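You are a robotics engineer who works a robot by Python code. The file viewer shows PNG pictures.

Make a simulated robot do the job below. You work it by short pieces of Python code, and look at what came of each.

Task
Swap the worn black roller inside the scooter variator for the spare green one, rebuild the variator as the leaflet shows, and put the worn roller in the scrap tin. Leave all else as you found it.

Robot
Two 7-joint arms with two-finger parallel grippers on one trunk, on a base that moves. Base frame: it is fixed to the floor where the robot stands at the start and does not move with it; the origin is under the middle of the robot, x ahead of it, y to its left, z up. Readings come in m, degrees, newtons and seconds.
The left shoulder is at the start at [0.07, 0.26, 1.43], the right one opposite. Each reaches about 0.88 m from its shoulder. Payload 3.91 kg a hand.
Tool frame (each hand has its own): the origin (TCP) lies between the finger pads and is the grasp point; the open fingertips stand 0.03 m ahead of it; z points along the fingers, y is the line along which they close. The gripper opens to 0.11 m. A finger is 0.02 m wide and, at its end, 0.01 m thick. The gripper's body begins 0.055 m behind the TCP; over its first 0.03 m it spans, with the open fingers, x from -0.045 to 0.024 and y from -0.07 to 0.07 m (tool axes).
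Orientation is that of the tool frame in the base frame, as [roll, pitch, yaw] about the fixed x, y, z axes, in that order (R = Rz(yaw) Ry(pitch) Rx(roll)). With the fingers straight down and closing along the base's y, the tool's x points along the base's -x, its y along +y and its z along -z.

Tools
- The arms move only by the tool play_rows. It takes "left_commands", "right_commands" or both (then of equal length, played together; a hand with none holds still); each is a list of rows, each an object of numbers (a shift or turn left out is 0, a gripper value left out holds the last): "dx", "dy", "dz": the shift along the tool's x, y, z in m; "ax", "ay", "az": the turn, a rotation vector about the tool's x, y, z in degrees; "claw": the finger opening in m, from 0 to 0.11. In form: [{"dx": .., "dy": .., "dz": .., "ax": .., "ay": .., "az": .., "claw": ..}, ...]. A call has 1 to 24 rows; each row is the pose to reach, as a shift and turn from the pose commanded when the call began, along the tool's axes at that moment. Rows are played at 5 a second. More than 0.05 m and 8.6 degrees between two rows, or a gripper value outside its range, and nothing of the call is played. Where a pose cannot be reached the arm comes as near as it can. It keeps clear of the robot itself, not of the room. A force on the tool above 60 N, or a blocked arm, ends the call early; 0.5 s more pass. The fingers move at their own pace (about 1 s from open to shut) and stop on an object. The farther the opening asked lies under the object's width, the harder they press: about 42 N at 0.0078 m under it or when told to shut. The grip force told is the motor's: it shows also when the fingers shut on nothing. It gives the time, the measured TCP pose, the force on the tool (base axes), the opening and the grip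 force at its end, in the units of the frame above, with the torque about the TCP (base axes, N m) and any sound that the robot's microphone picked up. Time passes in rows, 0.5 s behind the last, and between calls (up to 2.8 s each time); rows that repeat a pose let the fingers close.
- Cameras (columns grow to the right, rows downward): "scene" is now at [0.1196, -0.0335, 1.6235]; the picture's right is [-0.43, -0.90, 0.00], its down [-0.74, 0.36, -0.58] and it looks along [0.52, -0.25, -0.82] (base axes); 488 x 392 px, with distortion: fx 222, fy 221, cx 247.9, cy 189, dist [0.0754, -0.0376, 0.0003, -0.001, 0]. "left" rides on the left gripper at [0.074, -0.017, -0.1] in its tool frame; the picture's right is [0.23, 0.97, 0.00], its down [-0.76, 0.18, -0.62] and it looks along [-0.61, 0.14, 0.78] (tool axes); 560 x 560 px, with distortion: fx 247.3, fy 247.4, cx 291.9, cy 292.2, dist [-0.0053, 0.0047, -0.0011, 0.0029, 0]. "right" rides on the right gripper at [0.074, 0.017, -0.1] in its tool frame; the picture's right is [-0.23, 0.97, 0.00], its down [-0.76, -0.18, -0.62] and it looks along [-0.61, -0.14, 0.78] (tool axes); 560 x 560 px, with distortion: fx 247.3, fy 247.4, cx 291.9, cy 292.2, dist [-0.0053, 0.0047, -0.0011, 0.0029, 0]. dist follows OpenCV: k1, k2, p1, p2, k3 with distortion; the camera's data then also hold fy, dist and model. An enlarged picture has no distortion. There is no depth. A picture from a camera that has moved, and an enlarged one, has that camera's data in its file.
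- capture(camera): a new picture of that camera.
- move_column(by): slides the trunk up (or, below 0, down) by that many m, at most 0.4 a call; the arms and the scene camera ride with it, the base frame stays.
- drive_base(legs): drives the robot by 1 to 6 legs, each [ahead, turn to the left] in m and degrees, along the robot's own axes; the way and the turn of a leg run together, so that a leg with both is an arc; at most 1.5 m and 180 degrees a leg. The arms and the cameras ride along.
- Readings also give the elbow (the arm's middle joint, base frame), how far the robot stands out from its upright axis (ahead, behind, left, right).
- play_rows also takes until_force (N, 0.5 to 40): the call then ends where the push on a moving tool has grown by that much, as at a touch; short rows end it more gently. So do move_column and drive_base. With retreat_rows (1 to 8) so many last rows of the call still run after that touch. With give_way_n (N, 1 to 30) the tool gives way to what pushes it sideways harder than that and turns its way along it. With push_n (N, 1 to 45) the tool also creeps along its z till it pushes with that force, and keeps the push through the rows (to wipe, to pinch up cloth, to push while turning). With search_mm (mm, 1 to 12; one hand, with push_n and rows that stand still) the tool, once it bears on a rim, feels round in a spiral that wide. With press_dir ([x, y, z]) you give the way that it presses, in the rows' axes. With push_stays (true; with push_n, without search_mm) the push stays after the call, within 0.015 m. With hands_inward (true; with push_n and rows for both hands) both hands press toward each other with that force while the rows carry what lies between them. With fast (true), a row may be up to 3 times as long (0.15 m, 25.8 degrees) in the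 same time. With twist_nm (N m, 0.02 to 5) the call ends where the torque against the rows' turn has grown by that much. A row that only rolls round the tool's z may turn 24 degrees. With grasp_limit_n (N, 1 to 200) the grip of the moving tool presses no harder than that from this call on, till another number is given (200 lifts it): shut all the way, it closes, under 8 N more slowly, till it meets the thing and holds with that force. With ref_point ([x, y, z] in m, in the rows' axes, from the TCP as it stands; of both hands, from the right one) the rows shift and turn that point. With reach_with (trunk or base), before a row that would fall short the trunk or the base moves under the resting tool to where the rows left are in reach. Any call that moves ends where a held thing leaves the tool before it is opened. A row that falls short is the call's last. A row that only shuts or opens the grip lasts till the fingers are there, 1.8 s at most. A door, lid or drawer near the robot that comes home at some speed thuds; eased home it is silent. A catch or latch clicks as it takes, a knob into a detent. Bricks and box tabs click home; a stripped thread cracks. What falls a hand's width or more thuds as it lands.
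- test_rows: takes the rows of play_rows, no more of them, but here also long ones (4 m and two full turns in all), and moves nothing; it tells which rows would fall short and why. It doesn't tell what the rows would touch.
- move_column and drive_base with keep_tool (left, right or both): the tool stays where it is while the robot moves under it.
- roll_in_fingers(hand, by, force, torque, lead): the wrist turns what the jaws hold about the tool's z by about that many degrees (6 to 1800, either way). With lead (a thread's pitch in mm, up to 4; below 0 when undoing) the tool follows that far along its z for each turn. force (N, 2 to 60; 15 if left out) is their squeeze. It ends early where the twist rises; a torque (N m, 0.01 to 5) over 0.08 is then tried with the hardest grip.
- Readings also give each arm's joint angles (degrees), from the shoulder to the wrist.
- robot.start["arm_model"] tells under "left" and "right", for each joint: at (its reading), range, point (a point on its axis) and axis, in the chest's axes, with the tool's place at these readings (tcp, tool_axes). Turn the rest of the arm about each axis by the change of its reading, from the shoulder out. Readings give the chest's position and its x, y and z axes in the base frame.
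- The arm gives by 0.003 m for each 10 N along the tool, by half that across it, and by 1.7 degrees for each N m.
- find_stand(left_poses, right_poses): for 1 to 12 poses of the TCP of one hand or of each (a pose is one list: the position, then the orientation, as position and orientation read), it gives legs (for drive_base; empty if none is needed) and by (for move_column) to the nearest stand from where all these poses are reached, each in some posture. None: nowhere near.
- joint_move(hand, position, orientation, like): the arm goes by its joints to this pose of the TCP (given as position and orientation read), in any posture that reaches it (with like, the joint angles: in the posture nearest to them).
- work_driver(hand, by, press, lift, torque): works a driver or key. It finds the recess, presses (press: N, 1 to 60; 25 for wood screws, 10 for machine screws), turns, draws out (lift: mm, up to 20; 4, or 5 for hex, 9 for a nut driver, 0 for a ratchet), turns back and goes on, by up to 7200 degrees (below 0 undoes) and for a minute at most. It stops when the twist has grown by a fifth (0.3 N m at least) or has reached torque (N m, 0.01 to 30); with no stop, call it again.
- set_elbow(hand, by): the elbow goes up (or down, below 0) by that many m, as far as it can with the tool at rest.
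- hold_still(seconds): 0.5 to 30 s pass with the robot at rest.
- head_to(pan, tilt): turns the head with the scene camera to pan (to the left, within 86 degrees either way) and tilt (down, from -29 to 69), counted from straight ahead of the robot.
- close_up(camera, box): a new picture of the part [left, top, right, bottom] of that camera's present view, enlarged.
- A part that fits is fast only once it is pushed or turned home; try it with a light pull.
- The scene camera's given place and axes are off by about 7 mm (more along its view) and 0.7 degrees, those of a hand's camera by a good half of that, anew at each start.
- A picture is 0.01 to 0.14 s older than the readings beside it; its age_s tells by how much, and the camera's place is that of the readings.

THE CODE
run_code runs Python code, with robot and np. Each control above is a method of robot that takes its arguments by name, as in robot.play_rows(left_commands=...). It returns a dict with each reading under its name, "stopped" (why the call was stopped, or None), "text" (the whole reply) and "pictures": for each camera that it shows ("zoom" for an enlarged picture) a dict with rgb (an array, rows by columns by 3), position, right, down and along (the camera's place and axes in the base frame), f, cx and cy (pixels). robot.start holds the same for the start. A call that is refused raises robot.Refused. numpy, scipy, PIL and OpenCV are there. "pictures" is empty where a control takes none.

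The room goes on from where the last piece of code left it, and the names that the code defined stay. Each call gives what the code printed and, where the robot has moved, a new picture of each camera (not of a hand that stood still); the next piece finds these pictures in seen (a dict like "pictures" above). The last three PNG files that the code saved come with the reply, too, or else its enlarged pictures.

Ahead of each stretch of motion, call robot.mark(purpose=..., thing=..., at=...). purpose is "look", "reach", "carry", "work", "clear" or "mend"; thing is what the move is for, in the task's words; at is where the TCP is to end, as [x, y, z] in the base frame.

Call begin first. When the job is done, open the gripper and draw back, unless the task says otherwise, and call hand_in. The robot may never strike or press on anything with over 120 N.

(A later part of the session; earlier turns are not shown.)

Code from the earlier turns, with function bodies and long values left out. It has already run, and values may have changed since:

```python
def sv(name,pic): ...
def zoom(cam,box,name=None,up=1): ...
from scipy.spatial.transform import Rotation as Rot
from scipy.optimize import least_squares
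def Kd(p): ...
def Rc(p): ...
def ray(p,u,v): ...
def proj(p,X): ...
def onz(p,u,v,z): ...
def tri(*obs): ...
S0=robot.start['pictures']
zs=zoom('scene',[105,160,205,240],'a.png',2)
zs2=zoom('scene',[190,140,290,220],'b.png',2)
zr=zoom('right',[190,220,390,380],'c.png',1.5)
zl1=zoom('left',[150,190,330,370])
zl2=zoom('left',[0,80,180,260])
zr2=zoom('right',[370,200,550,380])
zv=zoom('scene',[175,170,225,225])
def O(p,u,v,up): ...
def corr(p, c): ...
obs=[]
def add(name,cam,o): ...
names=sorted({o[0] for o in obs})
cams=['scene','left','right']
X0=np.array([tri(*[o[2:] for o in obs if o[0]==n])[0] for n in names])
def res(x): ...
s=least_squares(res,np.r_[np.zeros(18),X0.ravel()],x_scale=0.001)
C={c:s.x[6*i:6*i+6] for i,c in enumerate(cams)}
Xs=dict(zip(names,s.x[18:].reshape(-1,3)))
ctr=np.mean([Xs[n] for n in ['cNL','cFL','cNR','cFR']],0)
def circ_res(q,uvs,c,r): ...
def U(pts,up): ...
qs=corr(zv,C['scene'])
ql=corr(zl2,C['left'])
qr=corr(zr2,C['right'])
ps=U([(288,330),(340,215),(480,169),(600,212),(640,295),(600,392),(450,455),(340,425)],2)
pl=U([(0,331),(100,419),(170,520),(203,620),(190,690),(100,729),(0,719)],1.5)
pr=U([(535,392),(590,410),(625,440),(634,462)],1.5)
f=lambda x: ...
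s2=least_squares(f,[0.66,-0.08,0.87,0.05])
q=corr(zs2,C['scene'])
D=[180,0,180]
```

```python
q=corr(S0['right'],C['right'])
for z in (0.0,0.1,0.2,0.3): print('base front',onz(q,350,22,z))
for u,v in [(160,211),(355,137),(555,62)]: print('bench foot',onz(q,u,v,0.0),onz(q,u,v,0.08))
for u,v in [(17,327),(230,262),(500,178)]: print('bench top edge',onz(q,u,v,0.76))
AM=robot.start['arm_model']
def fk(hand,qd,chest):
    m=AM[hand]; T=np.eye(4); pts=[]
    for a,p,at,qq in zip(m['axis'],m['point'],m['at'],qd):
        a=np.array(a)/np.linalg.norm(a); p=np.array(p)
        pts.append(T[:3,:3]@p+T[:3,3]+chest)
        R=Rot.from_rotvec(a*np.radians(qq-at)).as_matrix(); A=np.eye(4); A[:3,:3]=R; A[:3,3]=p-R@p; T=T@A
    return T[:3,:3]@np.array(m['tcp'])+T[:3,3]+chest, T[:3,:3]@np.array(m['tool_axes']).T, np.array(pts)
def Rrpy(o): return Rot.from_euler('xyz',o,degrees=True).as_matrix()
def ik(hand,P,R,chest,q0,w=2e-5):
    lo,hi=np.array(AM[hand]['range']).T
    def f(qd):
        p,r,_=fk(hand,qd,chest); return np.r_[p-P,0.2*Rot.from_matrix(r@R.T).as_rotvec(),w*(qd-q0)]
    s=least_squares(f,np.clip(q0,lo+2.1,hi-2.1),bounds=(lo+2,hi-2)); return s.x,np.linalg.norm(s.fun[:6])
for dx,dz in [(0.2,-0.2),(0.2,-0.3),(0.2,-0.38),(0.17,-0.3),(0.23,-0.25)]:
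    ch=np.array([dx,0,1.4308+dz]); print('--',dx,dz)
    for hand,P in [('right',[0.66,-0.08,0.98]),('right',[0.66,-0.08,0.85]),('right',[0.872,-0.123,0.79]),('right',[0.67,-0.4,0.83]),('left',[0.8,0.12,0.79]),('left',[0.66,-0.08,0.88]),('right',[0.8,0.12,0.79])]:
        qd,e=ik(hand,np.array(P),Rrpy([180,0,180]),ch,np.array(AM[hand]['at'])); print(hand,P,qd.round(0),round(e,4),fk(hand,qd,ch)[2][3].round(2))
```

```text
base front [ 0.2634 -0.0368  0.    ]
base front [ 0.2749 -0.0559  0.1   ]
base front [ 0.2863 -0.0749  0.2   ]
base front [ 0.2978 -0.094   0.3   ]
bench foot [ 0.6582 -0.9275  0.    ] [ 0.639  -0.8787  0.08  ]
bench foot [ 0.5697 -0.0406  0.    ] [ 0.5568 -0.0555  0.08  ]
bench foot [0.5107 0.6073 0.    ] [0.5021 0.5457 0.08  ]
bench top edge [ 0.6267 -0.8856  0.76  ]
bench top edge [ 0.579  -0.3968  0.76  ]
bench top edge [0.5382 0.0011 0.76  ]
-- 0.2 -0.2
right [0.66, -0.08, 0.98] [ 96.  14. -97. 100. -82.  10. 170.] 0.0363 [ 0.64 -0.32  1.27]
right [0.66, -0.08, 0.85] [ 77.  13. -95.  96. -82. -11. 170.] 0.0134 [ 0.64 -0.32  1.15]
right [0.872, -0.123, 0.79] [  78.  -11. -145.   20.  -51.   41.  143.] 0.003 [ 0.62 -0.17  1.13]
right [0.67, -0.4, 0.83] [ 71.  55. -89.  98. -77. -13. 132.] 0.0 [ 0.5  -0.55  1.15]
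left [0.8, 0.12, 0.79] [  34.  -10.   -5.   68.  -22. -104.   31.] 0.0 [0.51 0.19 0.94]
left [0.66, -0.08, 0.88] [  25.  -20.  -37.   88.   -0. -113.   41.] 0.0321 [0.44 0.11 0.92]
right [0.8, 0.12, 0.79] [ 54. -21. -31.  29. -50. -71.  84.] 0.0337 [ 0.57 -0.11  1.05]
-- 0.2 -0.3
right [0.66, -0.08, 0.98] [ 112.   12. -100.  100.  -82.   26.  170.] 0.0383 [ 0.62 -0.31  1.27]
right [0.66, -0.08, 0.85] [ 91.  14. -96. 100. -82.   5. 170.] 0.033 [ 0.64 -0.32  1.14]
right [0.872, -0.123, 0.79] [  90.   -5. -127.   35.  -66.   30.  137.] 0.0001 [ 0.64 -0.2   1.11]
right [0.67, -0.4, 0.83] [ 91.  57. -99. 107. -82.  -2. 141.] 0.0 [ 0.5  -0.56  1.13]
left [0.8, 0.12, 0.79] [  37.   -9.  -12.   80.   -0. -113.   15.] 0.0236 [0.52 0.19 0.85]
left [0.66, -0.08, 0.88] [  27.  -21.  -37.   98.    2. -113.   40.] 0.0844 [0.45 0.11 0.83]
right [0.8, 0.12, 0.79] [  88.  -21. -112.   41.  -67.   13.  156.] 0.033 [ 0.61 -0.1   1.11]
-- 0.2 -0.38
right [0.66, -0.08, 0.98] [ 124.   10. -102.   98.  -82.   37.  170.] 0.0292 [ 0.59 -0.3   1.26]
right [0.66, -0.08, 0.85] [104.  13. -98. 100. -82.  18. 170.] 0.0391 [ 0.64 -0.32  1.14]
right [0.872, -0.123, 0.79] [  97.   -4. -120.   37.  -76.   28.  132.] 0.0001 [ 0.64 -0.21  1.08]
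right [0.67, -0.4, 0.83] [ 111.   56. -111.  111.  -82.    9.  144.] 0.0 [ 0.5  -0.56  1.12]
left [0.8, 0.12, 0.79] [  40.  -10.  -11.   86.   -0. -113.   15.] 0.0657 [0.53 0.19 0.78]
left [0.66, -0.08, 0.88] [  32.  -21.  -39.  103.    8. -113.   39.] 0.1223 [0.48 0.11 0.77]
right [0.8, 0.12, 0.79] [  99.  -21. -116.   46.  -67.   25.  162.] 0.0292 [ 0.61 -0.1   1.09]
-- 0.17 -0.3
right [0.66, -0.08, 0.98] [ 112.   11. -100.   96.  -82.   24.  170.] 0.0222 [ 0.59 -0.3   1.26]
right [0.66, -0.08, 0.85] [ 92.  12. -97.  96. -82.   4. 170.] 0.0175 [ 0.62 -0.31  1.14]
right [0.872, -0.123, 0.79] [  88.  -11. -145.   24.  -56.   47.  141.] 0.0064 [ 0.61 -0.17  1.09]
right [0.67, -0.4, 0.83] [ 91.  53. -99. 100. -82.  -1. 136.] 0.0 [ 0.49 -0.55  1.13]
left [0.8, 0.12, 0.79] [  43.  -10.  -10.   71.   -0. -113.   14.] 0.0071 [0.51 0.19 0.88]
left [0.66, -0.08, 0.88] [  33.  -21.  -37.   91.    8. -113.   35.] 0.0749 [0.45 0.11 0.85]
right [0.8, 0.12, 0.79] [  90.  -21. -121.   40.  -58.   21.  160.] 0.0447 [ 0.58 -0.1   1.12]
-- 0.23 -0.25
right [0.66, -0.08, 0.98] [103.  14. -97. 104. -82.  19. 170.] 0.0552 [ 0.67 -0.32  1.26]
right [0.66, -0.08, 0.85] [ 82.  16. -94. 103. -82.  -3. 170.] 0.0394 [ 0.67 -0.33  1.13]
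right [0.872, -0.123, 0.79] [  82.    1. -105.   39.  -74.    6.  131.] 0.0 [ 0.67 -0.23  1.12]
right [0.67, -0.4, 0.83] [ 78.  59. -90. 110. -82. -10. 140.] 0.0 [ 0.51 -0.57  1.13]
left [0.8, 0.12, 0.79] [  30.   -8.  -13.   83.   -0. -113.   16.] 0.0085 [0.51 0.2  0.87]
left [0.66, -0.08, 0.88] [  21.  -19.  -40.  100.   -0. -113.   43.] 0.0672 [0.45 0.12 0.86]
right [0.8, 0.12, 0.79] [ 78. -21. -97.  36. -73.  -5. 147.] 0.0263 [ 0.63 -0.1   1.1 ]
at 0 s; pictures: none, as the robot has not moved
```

```python
import time
def fk_fast(hand):
    m=AM[hand]; ax=np.array(m['axis']); ax/=np.linalg.norm(ax,axis=1)[:,None]; pt=np.array(m['point']); at=np.array(m['at'])
    Ks=[np.array([[0,-a[2],a[1]],[a[2],0,-a[0]],[-a[1],a[0],0]]) for a in ax]; K2=[k@k for k in Ks]
    tcp=np.array(m['tcp']); TA=np.array(m['tool_axes']).T
    def f(q):
        R=np.eye(3);t=np.zeros(3);P=[];A=[]
        for i in range(7):
            P.append(R@pt[i]+t);A.append(R@ax[i]); th=np.radians(q[i]-at[i]); Ri=np.eye(3)+np.sin(th)*Ks[i]+(1-np.cos(th))*K2[i]
            t=t+R@(pt[i]-Ri@pt[i]); R=R@Ri
        return R@tcp+t,R@TA,np.array(P),np.array(A)
    return f
FK={h:fk_fast(h) for h in ('left','right')}
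def ikm(hand,P,chest,q0,R=None,it=120):
    lo,hi=np.array(AM[hand]['range']).T; q=np.array(q0,float); n=7 if R is not None else 6
    for k in range(it):
        p,r,Pj,A=FK[hand](q); e=np.r_[P-chest-p, 0.2*(Rot.from_matrix(R@r.T).as_rotvec() if R is not None else np.cross(r[:,2],[0,0,-1]))]
        J=np.vstack([np.cross(A,p-Pj).T,0.2*A.T])
        if R is None: J=J[:5]; e=e[:5]
        Jp=J.T@np.linalg.inv(J@J.T+1e-4*np.eye(len(e)))
        g=np.exp(-(q-lo)/10)-np.exp(-(hi-q)/10); g[n:]=0
        dq=np.degrees(Jp@e)+(np.eye(7)-Jp@J)@np.clip(g*15,-3,3)*(k<it-10)
        dq*=min(1,10/np.abs(dq).max()); q=np.clip(q+dq,lo,hi)
    return q,np.linalg.norm(e),np.minimum(q-lo,hi-q)[:n].min()
T=[('right',[0.66,-0.08,0.97]),('right',[0.66,-0.08,0.87]),('right',[0.872,-0.123,0.80]),('right',[0.67,-0.4,0.83]),('right',[0.8,0.12,0.79]),('left',[0.8,0.12,0.79]),('left',[0.66,-0.08,0.88]),('left',[0.66,-0.08,0.95])]
t0=time.time()
for dx in (0.12,0.17,0.22):
  for dz in (0,-0.1,-0.2,-0.3):
    ch=np.array([dx,0,1.4308+dz]); out=[]
    for hand,P in T:
        q,e,m=ikm(hand,np.array(P),ch,AM[hand]['at']); out.append(f"{m:4.0f}" if e<0.002 else f" x{e*1000:.0f}")
    print(dx,dz,out)
print(time.time()-t0)
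```

```text
0.12 0 ['  24', '  23', ' x199', '  34', ' x145', ' x70', ' x7', '   2']
0.12 -0.1 ['  24', '  24', ' x215', '  28', ' x110', ' x23', '   1', '   0']
0.12 -0.2 ['  24', '  24', ' x143', '  23', ' x101', '  16', '   0', ' x37']
0.12 -0.3 ['  24', '  24', ' x101', '  19', ' x100', '   9', ' x56', ' x100']
0.17 0 ['  24', '  26', ' x162', '  34', ' x120', ' x37', '   5', '   3']
0.17 -0.1 ['  24', '  24', ' x129', '  29', ' x99', '  17', '   3', '   1']
0.17 -0.2 ['  25', '  24', ' x65', '  23', ' x97', '  15', ' x19', ' x67']
0.17 -0.3 ['  26', '  25', ' x35', '  18', ' x104', '   0', ' x86', ' x130']
0.22 0 ['  24', '  26', ' x131', '  35', ' x99', ' x4', '   7', '   5']
0.22 -0.1 ['  24', '  24', ' x53', '  29', ' x95', '  20', '   6', ' x19']
0.22 -0.2 ['  26', '  24', '  17', '  23', ' x112', '   9', ' x42', ' x96']
0.22 -0.3 ['  28', '  26', '  20', '  17', ' x93', ' x34', ' x115', ' x160']
5.717163801193237
at 0 s; pictures: none, as the robot has not moved
```

```python
def Rz(d): return Rot.from_euler('z',d,degrees=True).as_matrix()
def ikw(hand,P,base,q0,yaw=None,it=150):
    x,y,h,z=base; Pl=Rz(-h)@(np.array(P)-[x,y,z])
    R=None if yaw is None else Rrpy([180,0,yaw-h])
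    q,e,m=ikm(hand,Pl,np.zeros(3),q0,R,it)
    p,r,Pj,A=FK[hand](q); yw=(np.degrees(np.arctan2(r[1,0],r[0,0]))+h)%360
    return q,e,m,yw,Rz(h)@Pj[3]+[x,y,z]
T=[[0.66,-0.08,0.97],[0.66,-0.08,0.87],[0.872,-0.123,0.80],[0.872,-0.123,0.95],[0.67,-0.4,0.83],[0.8,0.12,0.79],[0.8,0.12,0.93],[0.645,-0.217,0.79]]
q0=np.array([60,25,-60,90,-60,-40,100.])
for h in (10,20,30):
  for dz in (-0.1,-0.17,-0.25):
    base=(0.2*np.cos(np.radians(h/2)),0.2*np.sin(np.radians(h/2)),h,1.4308+dz); out=[]
    for P in T:
        q,e,m,yw,el=ikw('right',P,base,q0); out.append(f"{m:4.0f}" if e<0.002 else f" x{e*1000:.0f}")
    print(h,dz,out)
h=25;dz=-0.2
base=(0.2*np.cos(np.radians(h/2)),0.2*np.sin(np.radians(h/2)),h,1.4308+dz)
for P in T:
    q,e,m,yw,el=ikw('right',P,base,q0); print(P,q.round(0),round(e,4),round(m),'yaw at q7=0:',round(yw+q[6]),el.round(2))
```

```text
10 -0.1 ['  24', '  25', '  28', '  22', '  30', '   2', '   8', '  30']
10 -0.17 ['  23', '  24', '  24', '  20', '  24', '   9', '  11', '  26']
10 -0.25 ['  20', '  24', '  22', '  18', '  16', '   9', '  12', '  22']
20 -0.1 ['  18', '  25', '  28', '  23', '  35', '  23', '  23', '  32']
20 -0.17 ['  12', '  21', '  26', '  20', '  26', '  24', '  23', '  27']
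20 -0.25 ['   9', '  13', '  23', '  16', '  16', '  23', '  22', '  15']
30 -0.1 ['   9', '  23', '  31', '  22', '  46', '  28', '  24', '  35']
30 -0.17 ['   2', '  13', '  27', '  17', '  36', '  26', '  22', '  23']
30 -0.25 [' x8', '   4', '  22', '   8', '  29', '  24', '  21', '  11']
[0.66, -0.08, 0.97] [ 115.   47. -126.  139.  -66.   -1.  104.] 0.0 5 yaw at q7=0: 381 [ 0.71 -0.29  1.33]
[0.66, -0.08, 0.87] [  96.   46. -124.  131.  -64.  -16.  102.] 0.0 13 yaw at q7=0: 374 [ 0.73 -0.28  1.24]
[0.872, -0.123, 0.8] [  84.   45. -116.   76.  -59.    3.  109.] 0.0 25 yaw at q7=0: 327 [ 0.73 -0.27  1.19]
[0.872, -0.123, 0.95] [ 108.   48. -126.   89.  -67.   12.  115.] 0.0 17 yaw at q7=0: 335 [ 0.72 -0.29  1.3 ]
[0.67, -0.4, 0.83] [ 21.  97. -63. 111. -48.  -7. 115.] 0.0 33 yaw at q7=0: 308 [ 0.53 -0.5   1.26]
[0.8, 0.12, 0.79] [  83.   15. -118.   70.  -59.    4.  106.] 0.0 25 yaw at q7=0: 353 [ 0.73 -0.07  1.17]
[0.8, 0.12, 0.93] [ 103.   17. -123.   85.  -62.   14.  111.] 0.0 22 yaw at q7=0: 363 [ 0.74 -0.09  1.29]
[0.645, -0.217, 0.79] [  69.   72. -109.  124.  -59.  -26.  102.] 0.0 20 yaw at q7=0: 341 [ 0.64 -0.43  1.17]
at 0 s; pictures: none, as the robot has not moved
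```

```python
for h,d in ((18,0.2),(20,0.2),(22,0.2),(22,0.19)):
  for dz in (0,-0.05,-0.1):
    base=(d*np.cos(np.radians(h/2)),d*np.sin(np.radians(h/2)),h,1.4308+dz); out=[]
    for P in T:
        q,e,m,yw,el=ikw('right',P,base,q0); out.append(f"{m:4.0f}" if e<0.002 else f" x{e*1000:.0f}")
    print(h,d,dz,out)
base=(0.197,0.035,20,1.4308-0.05)
for P in T:
    q,e,m,yw,el=ikw('right',P,base,q0); print(P,q.round(0),round(e,4),round(m),'yaw at q7=0:',round(yw+q[6]),el.round(2))
```

```text
18 0.2 0 ['  25', '  30', '   9', '  27', '  41', ' x20', '  21', '  37']
18 0.2 -0.05 ['  23', '  27', '  33', '  25', '  37', '  14', '  23', '  34']
18 0.2 -0.1 ['  20', '  25', '  27', '  23', '  32', '  19', '  23', '  32']
20 0.2 0 ['  25', '  30', '  23', '  27', '  43', ' x13', '  24', '  38']
20 0.2 -0.05 ['  23', '  27', '  27', '  25', '  39', '  18', '  24', '  35']
20 0.2 -0.1 ['  18', '  25', '  28', '  23', '  35', '  23', '  23', '  32']
22 0.2 0 ['  24', '  30', '  29', '  27', '  45', ' x6', '  25', '  40']
22 0.2 -0.05 ['  22', '  27', '  26', '  25', '  42', '  22', '  24', '  36']
22 0.2 -0.1 ['  16', '  24', '  29', '  22', '  38', '  22', '  24', '  32']
22 0.19 0 ['  25', '  31', '  21', '  27', '  44', ' x13', '  25', '  39']
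22 0.19 -0.05 ['  22', '  28', '  30', '  25', '  41', '  20', '  24', '  35']
22 0.19 -0.1 ['  18', '  25', '  28', '  22', '  37', '  22', '  23', '  32']
[0.66, -0.08, 0.97] [  87.   38. -122.  120.  -61.  -18.  102.] 0.0 23 yaw at q7=0: 368 [ 0.72 -0.28  1.35]
[0.66, -0.08, 0.87] [  70.   37. -115.  105.  -57.  -25.  102.] 0.0 27 yaw at q7=0: 354 [ 0.7  -0.28  1.26]
[0.872, -0.123, 0.8] [ 43.  20. -20.  29. -55. -55. 104.] 0.0 27 yaw at q7=0: 251 [ 0.64 -0.21  1.14]
[0.872, -0.123, 0.95] [  84.   36. -117.   69.  -59.    6.  108.] 0.0 25 yaw at q7=0: 327 [ 0.72 -0.26  1.33]
[0.67, -0.4, 0.83] [ 25.  74. -71.  88. -45. -14. 112.] 0.0 39 yaw at q7=0: 296 [ 0.54 -0.5   1.26]
[0.8, 0.12, 0.79] [ 40.  -5. -18.  31. -24. -69.  93.] 0.0 18 yaw at q7=0: 239 [ 0.59 -0.06  1.11]
[0.8, 0.12, 0.93] [  81.    5. -118.   59.  -60.    7.  105.] 0.0 24 yaw at q7=0: 347 [ 0.7  -0.07  1.31]
[0.645, -0.217, 0.79] [ 39.  55. -88.  96. -49. -30. 102.] 0.0 35 yaw at q7=0: 319 [ 0.6  -0.41  1.19]
at 0 s; pictures: none, as the robot has not moved
```

```python
robot.mark(purpose='reach',thing='variator nut',at=[0.735,-0.04,1.01])
r=robot.drive_base(legs=[[0.2,22]]); print(r['text']); last=r
```

```text
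t: 2.3
left_position: [0.6762, 0.4471, 1.0141]
left_orientation: [-180.0, 0.0, -157.8]
left_wrist_force: [0.9, -0.1, -0.1]
left_torque: [-0.01, -0.06, -0.06]
left_finger_gap: 0.1101
left_grip_force: 0.2
left_joint angles: [33.7, -6.8, 5.3, 75.0, -25.7, -110.2, 23.7]
left_elbow: [0.3949, 0.3534, 1.1316]
right_position: [0.7298, -0.0357, 1.0105]
right_orientation: [-179.9, 0.0, -158.0]
right_wrist_force: [-0.6, 0.2, 0.2]
right_torque: [-0.02, -0.03, 0.0]
right_finger_gap: 0.11
right_grip_force: 0.0
right_joint angles: [69.5, 38.8, -89.9, 101.8, -80.5, -18.1, 151.5]
right_elbow: [0.7095, -0.2631, 1.3234]
trunk travel left (down, up): [-0.94, 0.0]
robot x, y, heading: [0.1958, 0.0359, 22.1]
stands out: [0.65, 0.284, 0.323, 0.54]
chest position: [0.1949, 0.0363, 1.4293]
chest axes: [[0.9261, 0.3772, 0.0009], [-0.3772, 0.9261, 0.0003], [-0.0007, -0.0007, 1.0]]
head pan, tilt: [-25.7, 54.9]
at 2 s; pictures: scene, right, left
```

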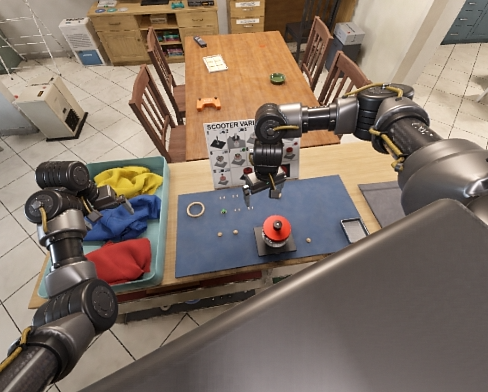

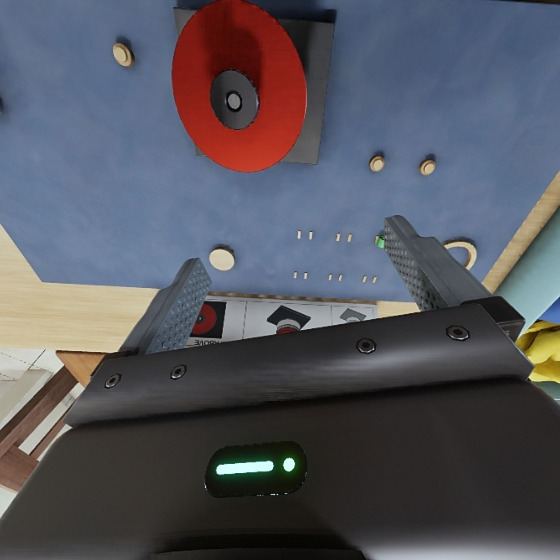

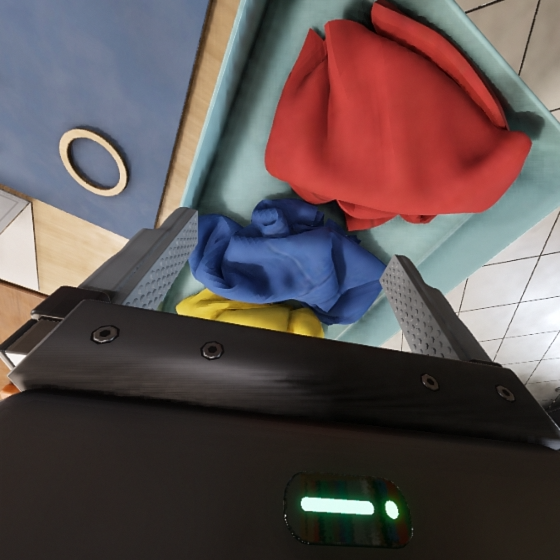

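```python
V1a=zoom('right',[160,0,340,180],'a.png',2)
V1b=zoom('right',[280,140,450,310],'b.png',2)
V1s=zoom('scene',[205,185,325,281],'c.png',2)
V1full=seen['right']; V1left=seen['left']; V1scene=seen['scene']
```

```text
at 2 s; pictures: a.png, b.png, c.png
```

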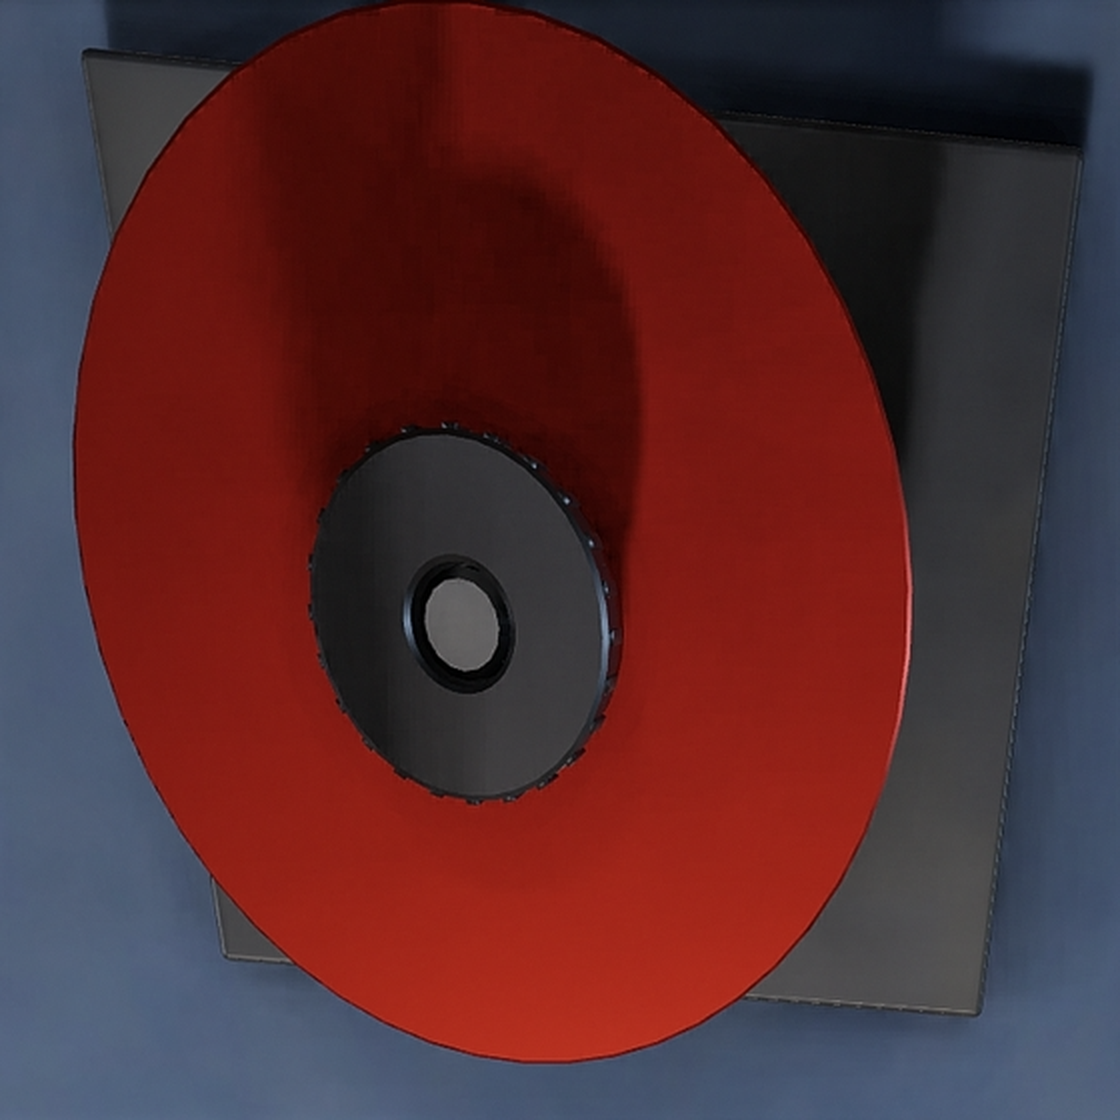

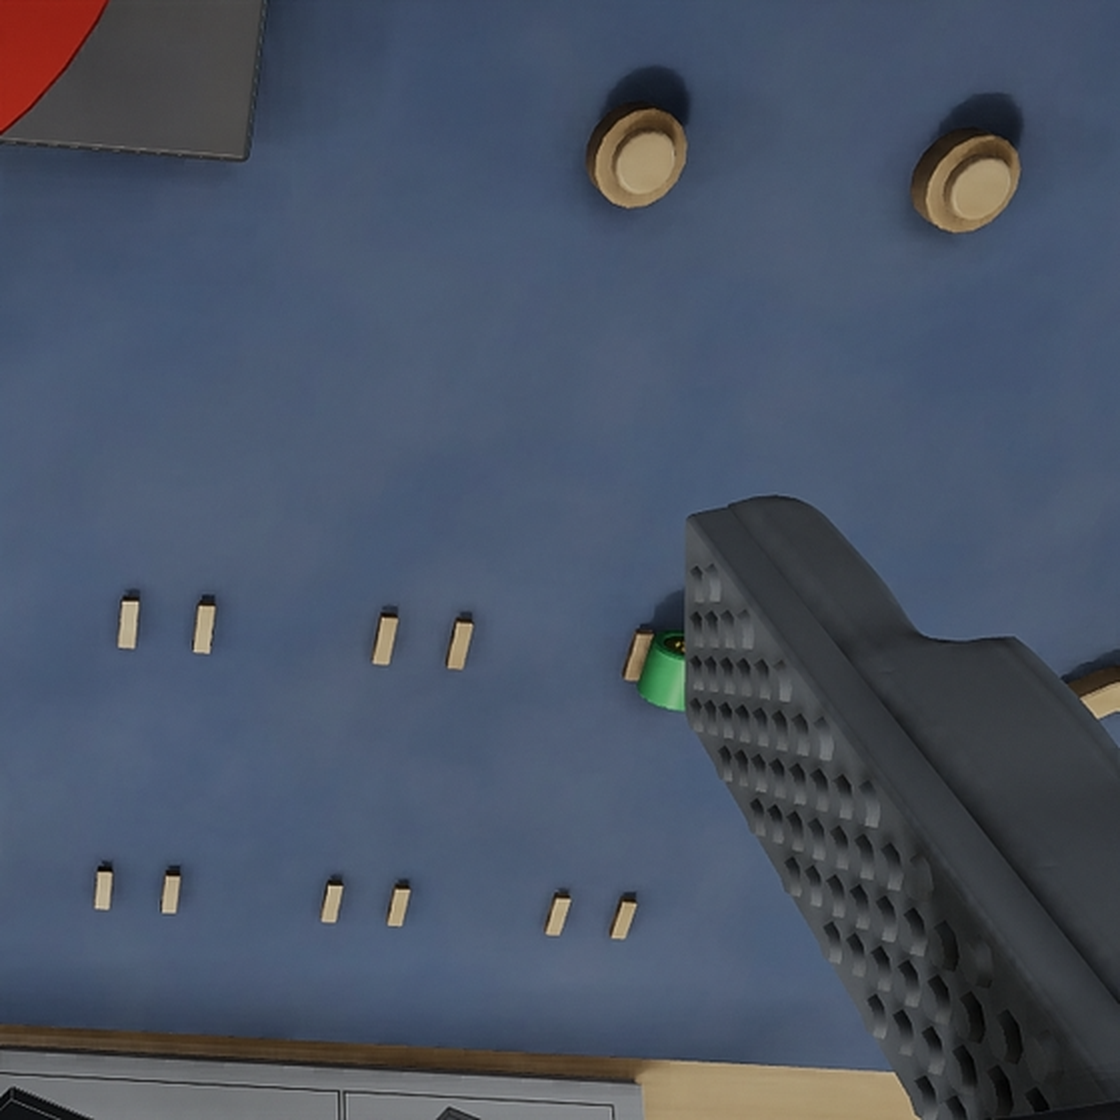

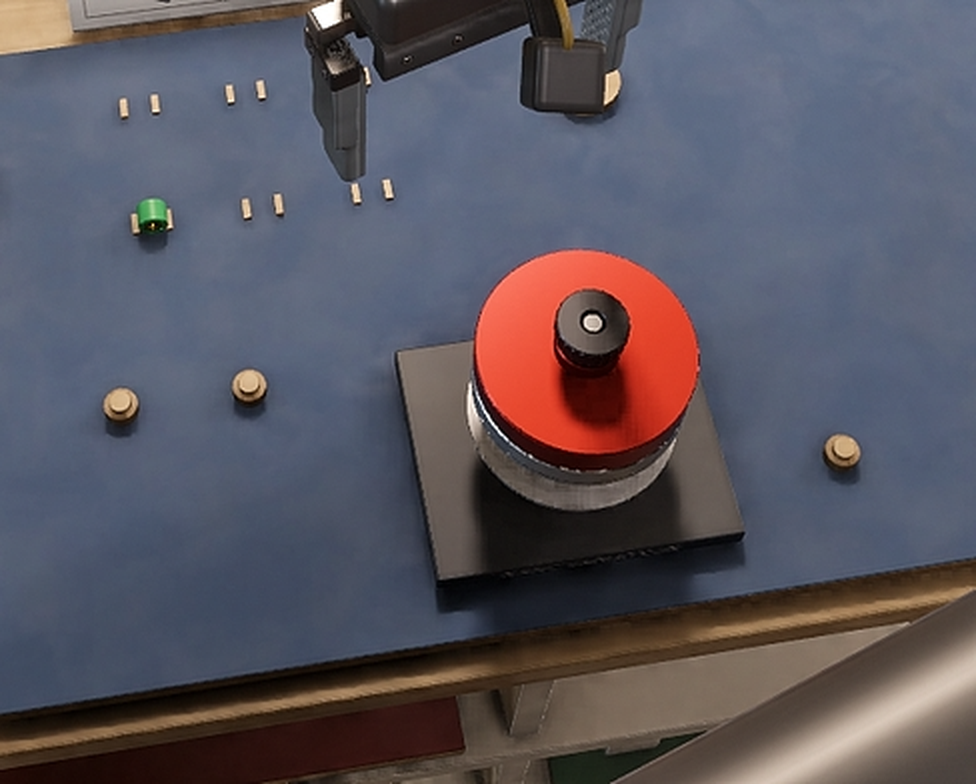

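```python
V1c=zoom('right',[90,20,160,90],'a.png',1)
F1=zoom('right',[150,230,250,330],'b.png',2)
F2=zoom('right',[360,195,460,295],'c.png',2)
V1d=zoom('right',[190,225,260,295])
print({k:v for k,v in F1.items() if k!='rgb'})
```

```text
{'position': array([ 0.6551, -0.0463,  1.111 ]), 'right': array([-0.156 ,  0.9878,  0.0002]), 'down': array([0.7727, 0.1219, 0.623 ]), 'along': array([ 0.6153,  0.0973, -0.7822]), 'f': 1371.8, 'cx': 792.6, 'cy': 347.0, 'age_s': 0.053}
at 2 s; pictures: a.png, b.png, c.png
```

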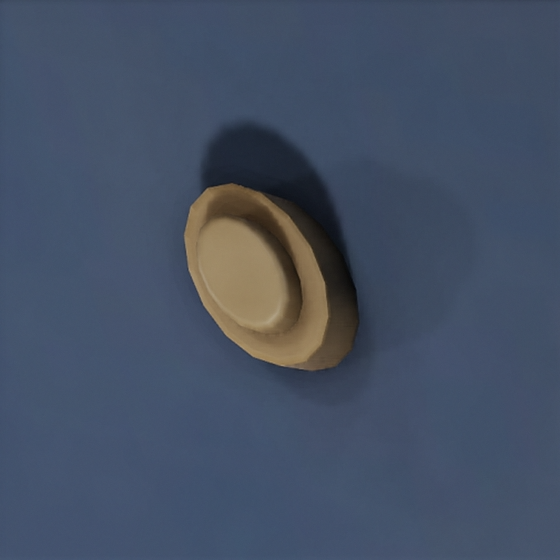

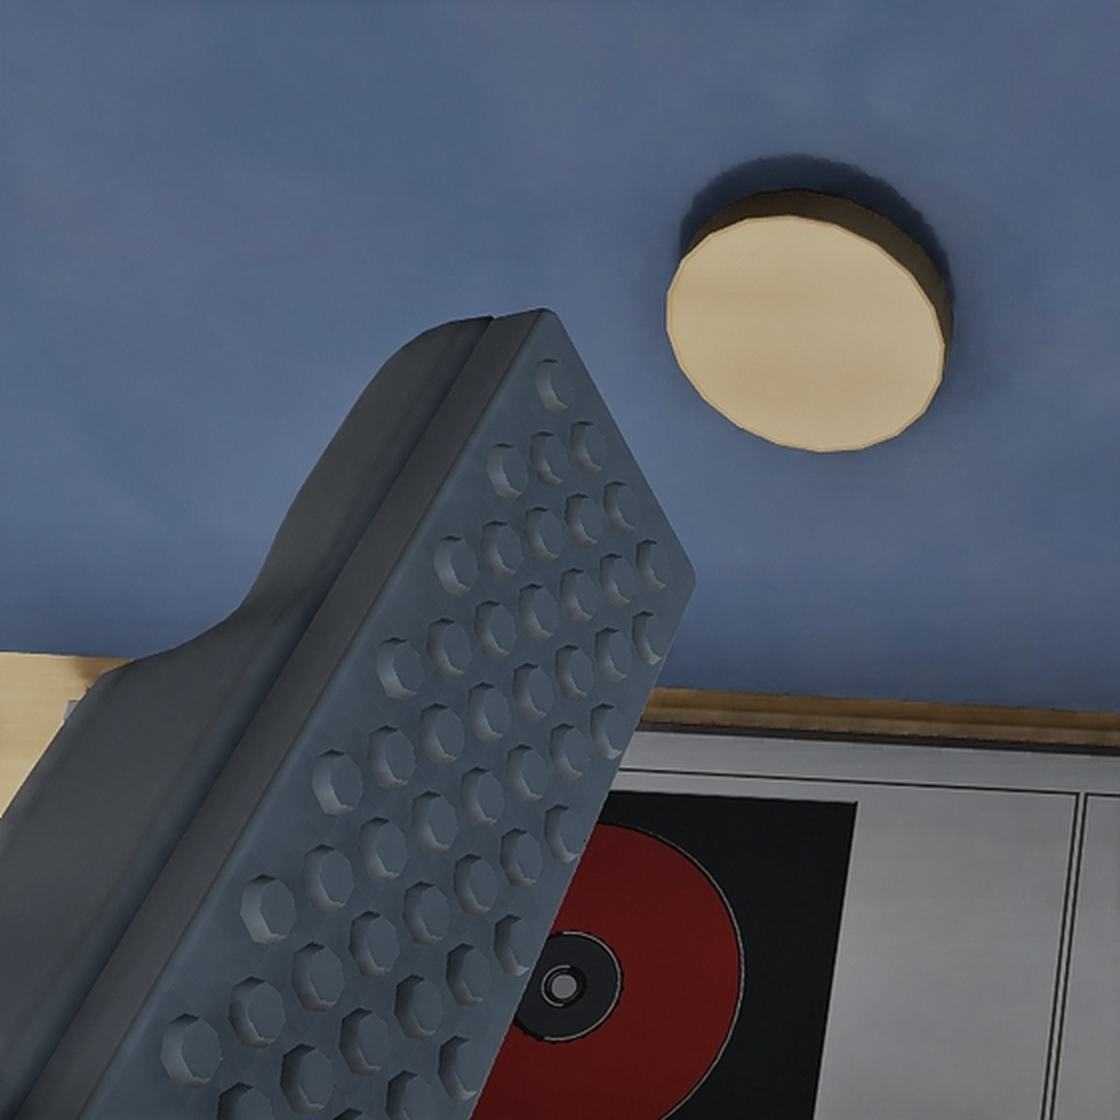

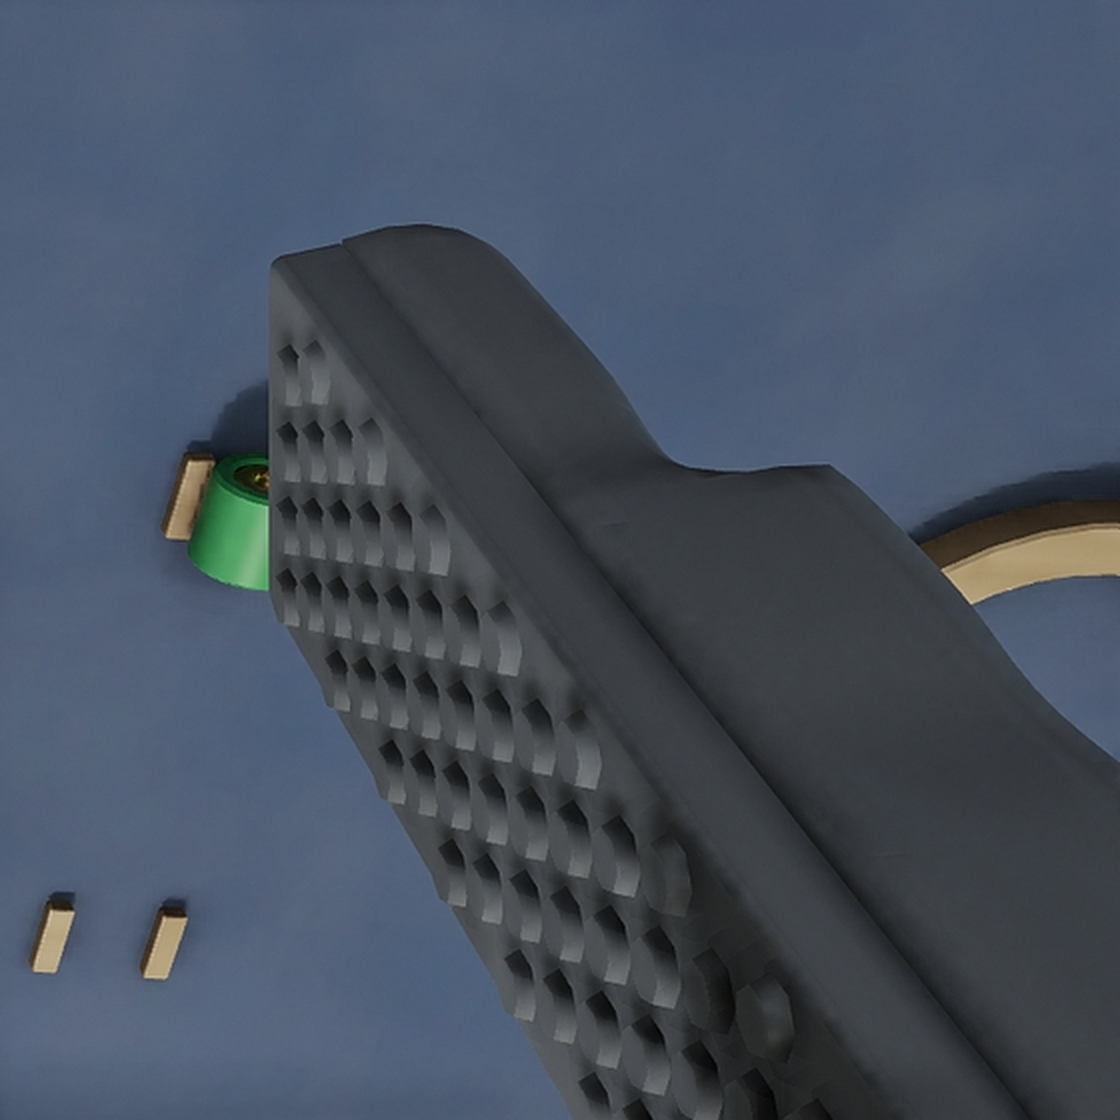

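```python
OBS=[]  # name,cam,view,pic,u,v,sigma
def ob(name,cam,view,p,u,v,up=2,sg=1.0): OBS.append((name,cam,view,p,(u+.5)/up-.5,(v+.5)/up-.5,sg))
for n,c,p,u,v in obs:
    if n!='rol': OBS.append((n,c,c+'0',p,u,v,1.0))
for n,uv in dict(b11=(204,627),b12=(128,623),b10=(385,639),b9=(460,644),b1=(623,919),b2=(558,916),b3=(398,906),b4=(332,902),b5=(171,893),b6=(104,890),pegL2=(645,162),pegL1=(981,187),cFL=(246,157)).items(): ob(n,'right','r1',V1b,*uv)
for n,uv in dict(cNR=(86,52),cNL=(1079,152),cFL=(977,1013),cFR=(225,958),tip=(462,624)).items(): ob(n,'right','r1',V1a,*uv)
ob('pegR','right','r1',V1c,242,274,1,2); ob('disc','right','r1',F1,806,333,2,2)
for n,uv in dict(b1=(124,107),b2=(155,103),b3=(230,94),b4=(262,89),b9=(246,208),b10=(279,203),b11=(356,193),b12=(388,188),pegL1=(120,401),pegL2=(249,382),pegR=(844,449),tip=(592.5,322),cFL=(396,352),cNL=(437,581),cNR=(745,533)).items(): ob(n,'scene','s1',V1s,*uv)
ob('tip','scene','scene0',zv,447,256); ob('disc','scene','scene0',zs,877,91); ob('b6','scene','scene0',zs,636,159); ob('b11','scene','scene0',zs,655,279); ob('b12','scene','scene0',zs,689,264)
def pose(r,h='right'): return np.array(r[h+'_position']),Rrpy(r[h+'_orientation'])
# nominal camera in the tool frame
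P1,R1=pose(last)
camT_p=R1.T@(F1['position']-P1); camT_R=R1.T@Rc(F1); print(camT_p,camT_R.T)
def toolpic(p):
    q=dict(p); q['position']=camT_p; q['right'],q['down'],q['along']=camT_R.T; return q
FO=[(toolpic(F1),548,306,(1,-1),0.11),(toolpic(F1),698,577,(-1,-1),0.11),(toolpic(F2),272,258,(1,1),0.11),(toolpic(F2),271,600,(-1,1),0.11)]
GROUPS=[['b1','b2','b3','b4','b5','b6','b9','b10','b11','b12'],['cNL','cFL','cNR','cFR'],['pegL1','pegL2']]
def BA(verbose=True):
    global C,Xs,VW,FP
    names=sorted({o[0] for o in OBS}); views=sorted({o[2] for o in OBS}); nv=len(views)
    X0=np.array([Xs[n] if n in Xs else tri(*[(corr(o[3],C[o[1]]),o[4],o[5]) for o in OBS if o[0]==n])[0] for n in names])
    grp={}
    for o in OBS: grp.setdefault((id(o[3])),[]).append(o)
    def un(x): return {c:x[6*i:6*i+6] for i,c in enumerate(cams)},x[18:21],dict(zip(views,x[21:21+6*nv].reshape(-1,6))),dict(zip(names,x[21+6*nv:].reshape(-1,3)))
    def res(x,det=False):
        Cc,fp,V,X=un(x); r=[];lab=[]
        for g in grp.values():
            q=corr(g[0][3],Cc[g[0][1]]+V[g[0][2]]); uv=proj(q,[X[o[0]] for o in g])
            for o,w in zip(g,uv): r+=list((w-o[4:6])/o[6]); lab+=[(o[0],o[2])]*2
        for p,u,v,(sx,sy),gap in FO:
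            r+=list((proj(corr(p,Cc['right']),[sx*fp[0],sy*(gap/2+fp[1]),fp[2]])[0]-[(u+.5)/2-.5,(v+.5)/2-.5])/2); lab+=[('finger',sx,sy,gap)]*2
        if det: return [(l,round(a,1)) for l,a in zip(lab,r) if abs(a)>2]
        r+=list((fp-[0.01,0,0.03])/[0.001,0.0004,0.001])
        for c in cams:
            s=1 if c=='scene' else .55
            r+=list(Cc[c][:3]/(0.005*s))+list(Cc[c][3:]/np.radians(0.5*s))
        for v in V.values(): r+=list(v[:3]/0.0003)+list(v[3:]/np.radians(0.05))
        for g in GROUPS:
            z=np.array([X[n][2] for n in g]); r+=list((z-z.mean())/0.0002)
        return np.array(r)
    s=least_squares(res,np.r_[C['scene'],C['left'],C['right'],0.01,0,0.03,np.zeros(6*nv),X0.ravel()],x_scale=0.001,loss='soft_l1',f_scale=2,max_nfev=30)
    C,FP,VW,Xs=un(s.x); cov=np.linalg.inv(s.jac.T@s.jac); sd=un(np.sqrt(np.diag(cov)))
    if verbose:
        print('cost',s.cost,len(s.fun),res(s.x,True)); print('finger',FP)
        for c in cams: print(c,C[c][:3],np.degrees(C[c][3:]),'sd',sd[0][c][:3],np.degrees(sd[0][c][3:]))
        for n in names: print(n,Xs[n],sd[3][n])
BA()
```

```text
[ 0.0732  0.018  -0.1005] [[-0.2254  0.9743 -0.0019]
 [-0.7621 -0.1775 -0.6227]
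 [-0.607  -0.1389  0.7825]]
cost 24.042471185584315 215 [(('cNR', 'right0'), np.float64(-2.2))]
finger [0.0096 0.0002 0.0299]
scene [ 0.0056 -0.0023  0.0036] [-0.0351  0.1688  0.0513] sd [0.0025 0.003  0.0022] [0.1868 0.1561 0.1126]
left [-0.0046  0.0051  0.0066] [-0.1414 -0.0067 -0.2358] sd [0.0017 0.0017 0.0015] [0.197  0.2108 0.1815]
right [-0.      0.0006 -0.0006] [-0.3615  0.014  -0.1526] sd [0.0004 0.0007 0.0012] [0.1598 0.1288 0.0817]
b1 [0.8822 0.1352 0.7624] [0.0016 0.001  0.002 ]
b10 [0.8147 0.0508 0.7625] [0.0014 0.0008 0.002 ]
b11 [0.8184 0.0085 0.7625] [0.0014 0.0008 0.002 ]
b12 [ 0.8202 -0.0091  0.7625] [0.0014 0.0008 0.002 ]
b2 [0.8842 0.1175 0.7625] [0.0016 0.0009 0.002 ]
b3 [0.8878 0.0753 0.7624] [0.0016 0.0009 0.002 ]
b4 [0.8895 0.0577 0.7625] [0.0016 0.0008 0.002 ]
b5 [0.8934 0.0153 0.7625] [0.0017 0.0008 0.002 ]
b6 [ 0.8953 -0.0021  0.7625] [0.0017 0.0009 0.002 ]
b9 [0.8131 0.0685 0.7625] [0.0013 0.0008 0.002 ]
cFL [ 0.7181 -0.0053  0.7738] [0.001  0.0006 0.0016]
cFR [ 0.7318 -0.1529  0.7737] [0.0011 0.0007 0.0016]
cNL [ 0.6002 -0.0161  0.7737] [0.0009 0.0006 0.0016]
cNR [ 0.6138 -0.1638  0.7737] [0.0009 0.0007 0.0016]
disc [ 0.8787 -0.1247  0.7704] [0.0039 0.0014 0.0055]
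pegL1 [0.7012 0.1348 0.771 ] [0.001  0.0008 0.0018]
pegL2 [0.7073 0.0699 0.7709] [0.001  0.0007 0.0018]
pegR [ 0.6534 -0.2214  0.7709] [0.001  0.0007 0.0016]
tip [ 0.6657 -0.0841  0.9038] [0.0007 0.0005 0.0019]
at 2 s; pictures: none, as the robot has not moved
```

```python
ql=corr(V1left,C['left']); qs=corr(V1scene,C['scene'])
for z in (0.8,0.85,0.88,0.9,0.92):
    print(z,onz(ql,243,10,z)[:2],onz(ql,200,170,z)[:2],'|',onz(qs,163,270,z)[:2],onz(qs,168,170,z)[:2])
print('red cloth tip',tri((ql,530,140),(qs,86,256)))
def Rd(yaw): return Rrpy([180,0,yaw])
def yaw_of(R): 
    y=np.degrees(np.arctan2(R[1,0],R[0,0]))%360
    return y+360 if y<185 else y
def st(r):
    global last
    if 'right_position' in r: last=r
    print('t',r.get('t'),'P',r['right_position'],'O',r['right_orientation'],'F',r['right_wrist_force'],'T',r['right_torque'],'gap',r['right_finger_gap'],'grip',r['right_grip_force'],'q',r['right_joint angles'],'stop:',r['stopped'])
    ex=[l for l in r['text'].split('\n') if not l.startswith(('t:','left_','right_','trunk travel','robot x','stands out','chest','head pan'))]
    if ex: print('  ',ex)
    return r
def mkrows(path,ref=None):
    P0,R0=ref if ref is not None else pose(last); rows=[]
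    for P,R,cl in path:
        d=R0.T@(np.array(P)-P0); a=np.degrees(Rot.from_matrix(R0.T@R).as_rotvec())
        w=dict(dx=float(d[0]),dy=float(d[1]),dz=float(d[2]),ax=float(a[0]),ay=float(a[1]),az=float(a[2]))
        if cl is not None: w['claw']=float(cl)
        rows.append(w)
    return rows
from scipy.spatial.transform import Slerp
def plan(pts,yaw=None,claw=None,n=None,v=0.03,blend=0.02,R=None,turn=(0,1),cl=(0,1)):
    """rounded polyline from the present pose through pts, eased in and out"""
    P0,R0=pose(last); W=[P0]+[np.array(p,float) for p in pts]; D=[W[0]]
    for i in range(1,len(W)-1):
        a,b,c=W[i-1],W[i],W[i+1]; la,lc=np.linalg.norm(b-a),np.linalg.norm(c-b)
        bl=blend[i-1] if np.ndim(blend) else blend
        p=b+(a-b)/la*min(bl,la*.5); q=b+(c-b)/lc*min(bl,lc*.5)
        D+=[(1-t)**2*p+2*t*(1-t)*b+t*t*q for t in np.linspace(0,1,9)]
    D.append(W[-1]); D=np.array(D); s=np.r_[0,np.cumsum(np.linalg.norm(np.diff(D,axis=0),axis=1))]
    R1=R if R is not None else (Rd(yaw) if yaw is not None else Rd(yaw_of(R0)))
    ang=np.degrees(Rot.from_matrix(R0.T@R1).magnitude()); sl=Slerp([0,1],Rot.from_matrix([R0,R1]))
    if n is None: n=int(min(24,max(3,np.ceil(s[-1]/v*1.3)+1,np.ceil(ang/8.2*1.3/(turn[1]-turn[0])))))
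    def ease(t,a=0.22):
        k=1/(1-a); return k*t*t/(2*a) if t<a else (1-k*(1-t)**2/(2*a) if t>1-a else k*(t-a/2))
    g0=last['right_finger_gap']; path=[]
    for i in range(1,n+1):
        u=ease(i/n); P=np.array([np.interp(u*s[-1],s,D[:,k]) for k in range(3)])
        w=float(np.clip((u-turn[0])/(turn[1]-turn[0]),0,1))
        path.append((P,sl(w).as_matrix(),None if (claw is None or u<cl[0]) else claw))
    return path
def go(pts,kw={},**k): return st(robot.play_rows(right_commands=mkrows(plan(pts,**k)),**kw))
AX=Xs['tip'][:2].copy()
print(robot.test_rows(right_commands=mkrows(plan([[*AX,1.02]],yaw=270)))['text'])
```

```text
0.8 [0.6054 0.3376] [0.7437 0.3562] | [0.5654 0.3297] [1.0333 0.3792]
0.85 [0.6085 0.3484] [0.7246 0.364 ] | [0.5505 0.3124] [0.99   0.3589]
0.88 [0.6104 0.3548] [0.7132 0.3686] | [0.5416 0.302 ] [0.964  0.3467]
0.9 [0.6116 0.3591] [0.7056 0.3717] | [0.5356 0.2951] [0.9466 0.3386]
0.92 [0.6128 0.3634] [0.6979 0.3748] | [0.5297 0.2881] [0.9293 0.3304]
red cloth tip (array([0.5737, 0.5018, 0.9703]), [0.0059, 0.0059])
every row is in reach
at 2 s; pictures: scene
```

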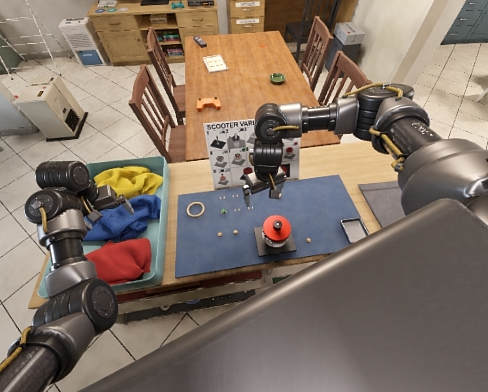

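```python
Za=zoom('scene',[70,160,180,290],'a.png',2)
Zb=zoom('left',[170,80,450,360],'b.png',1.5)
```

```text
at 2 s; pictures: a.png, b.png
```

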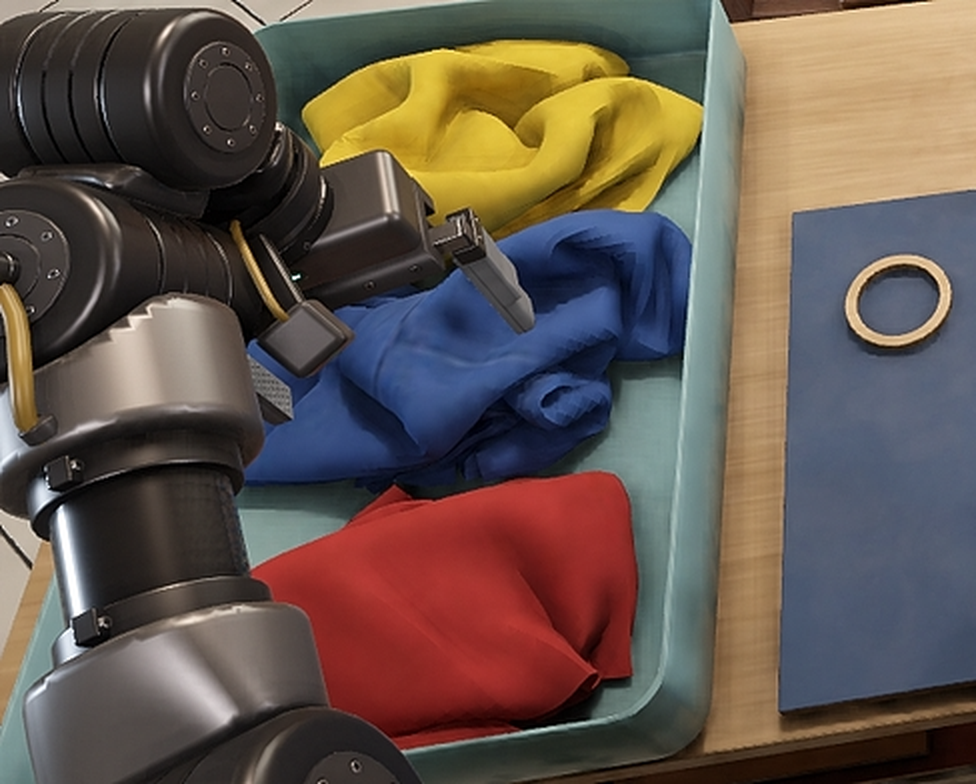

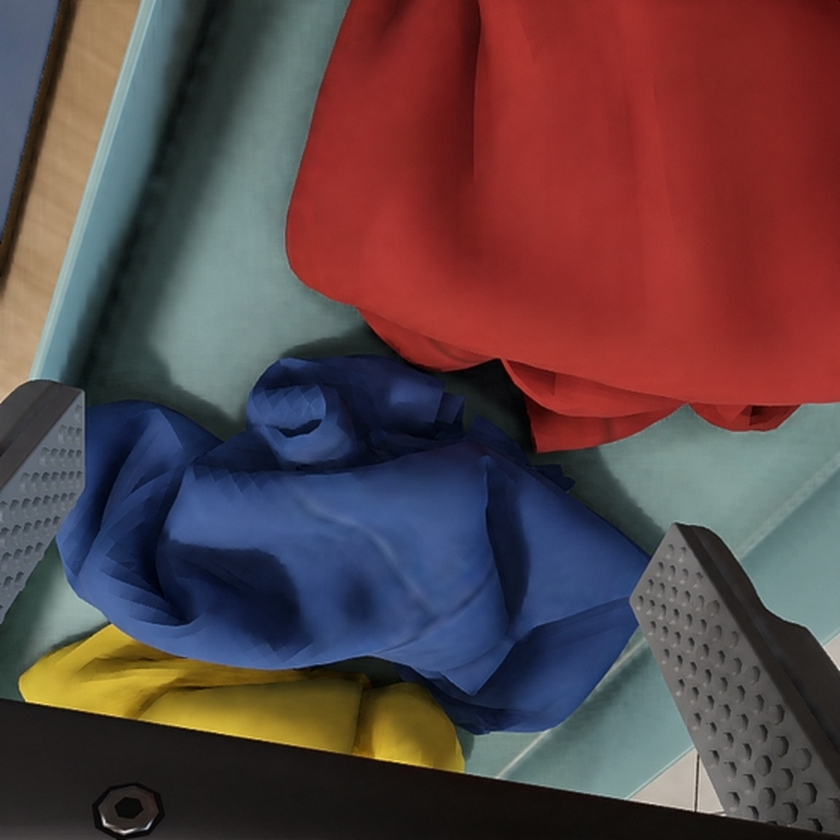

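```python
print('blue knot',tri(O(corr(Za,C['scene']),550,395,2),O(corr(Zb,C['left']),298,430,1.5)))
robot.mark(purpose='reach',thing='variator nut',at=[float(AX[0]),float(AX[1]),0.923])
go([[*AX,1.01]],yaw=270,claw=0.048)
r=st(robot.move_column(by=-0.05))
V2=robot.capture(camera='right')['pictures']['right']
P1,R1=pose(last); print(R1.T@(V2['position']-P1),(R1.T@Rc(V2)).T)
```

```text
blue knot (array([0.7453, 0.4546, 0.8117]), [0.0023, 0.0023])
t 4.7 P [0.6651, -0.0828, 1.0097] O [-179.8, 0.4, -89.9] F [-0.1, 0.6, -0.5] T [-0.01, 0.0, -0.01] gap 0.0485 grip 0.1 q [77.7, 44.9, -108.8, 119.8, -69.6, -21.2, 94.6] stop: None
   ["right joints allow a turn about the tool's z of: [80.0, -270.0]"]
t 6.0 P [0.6676, -0.0828, 0.9598] O [-180.0, 0.2, -90.1] F [-1.2, 1.2, -0.5] T [-0.02, 0.0, -0.02] gap 0.0485 grip 0.1 q [77.9, 44.9, -109.1, 119.7, -69.3, -21.1, 94.6] stop: None
[ 0.0744  0.019  -0.1007] [[-0.2268  0.9739  0.0041]
 [-0.7616 -0.1747 -0.624 ]
 [-0.607  -0.1446  0.7814]]
at 6 s; pictures: scene, right, left
```

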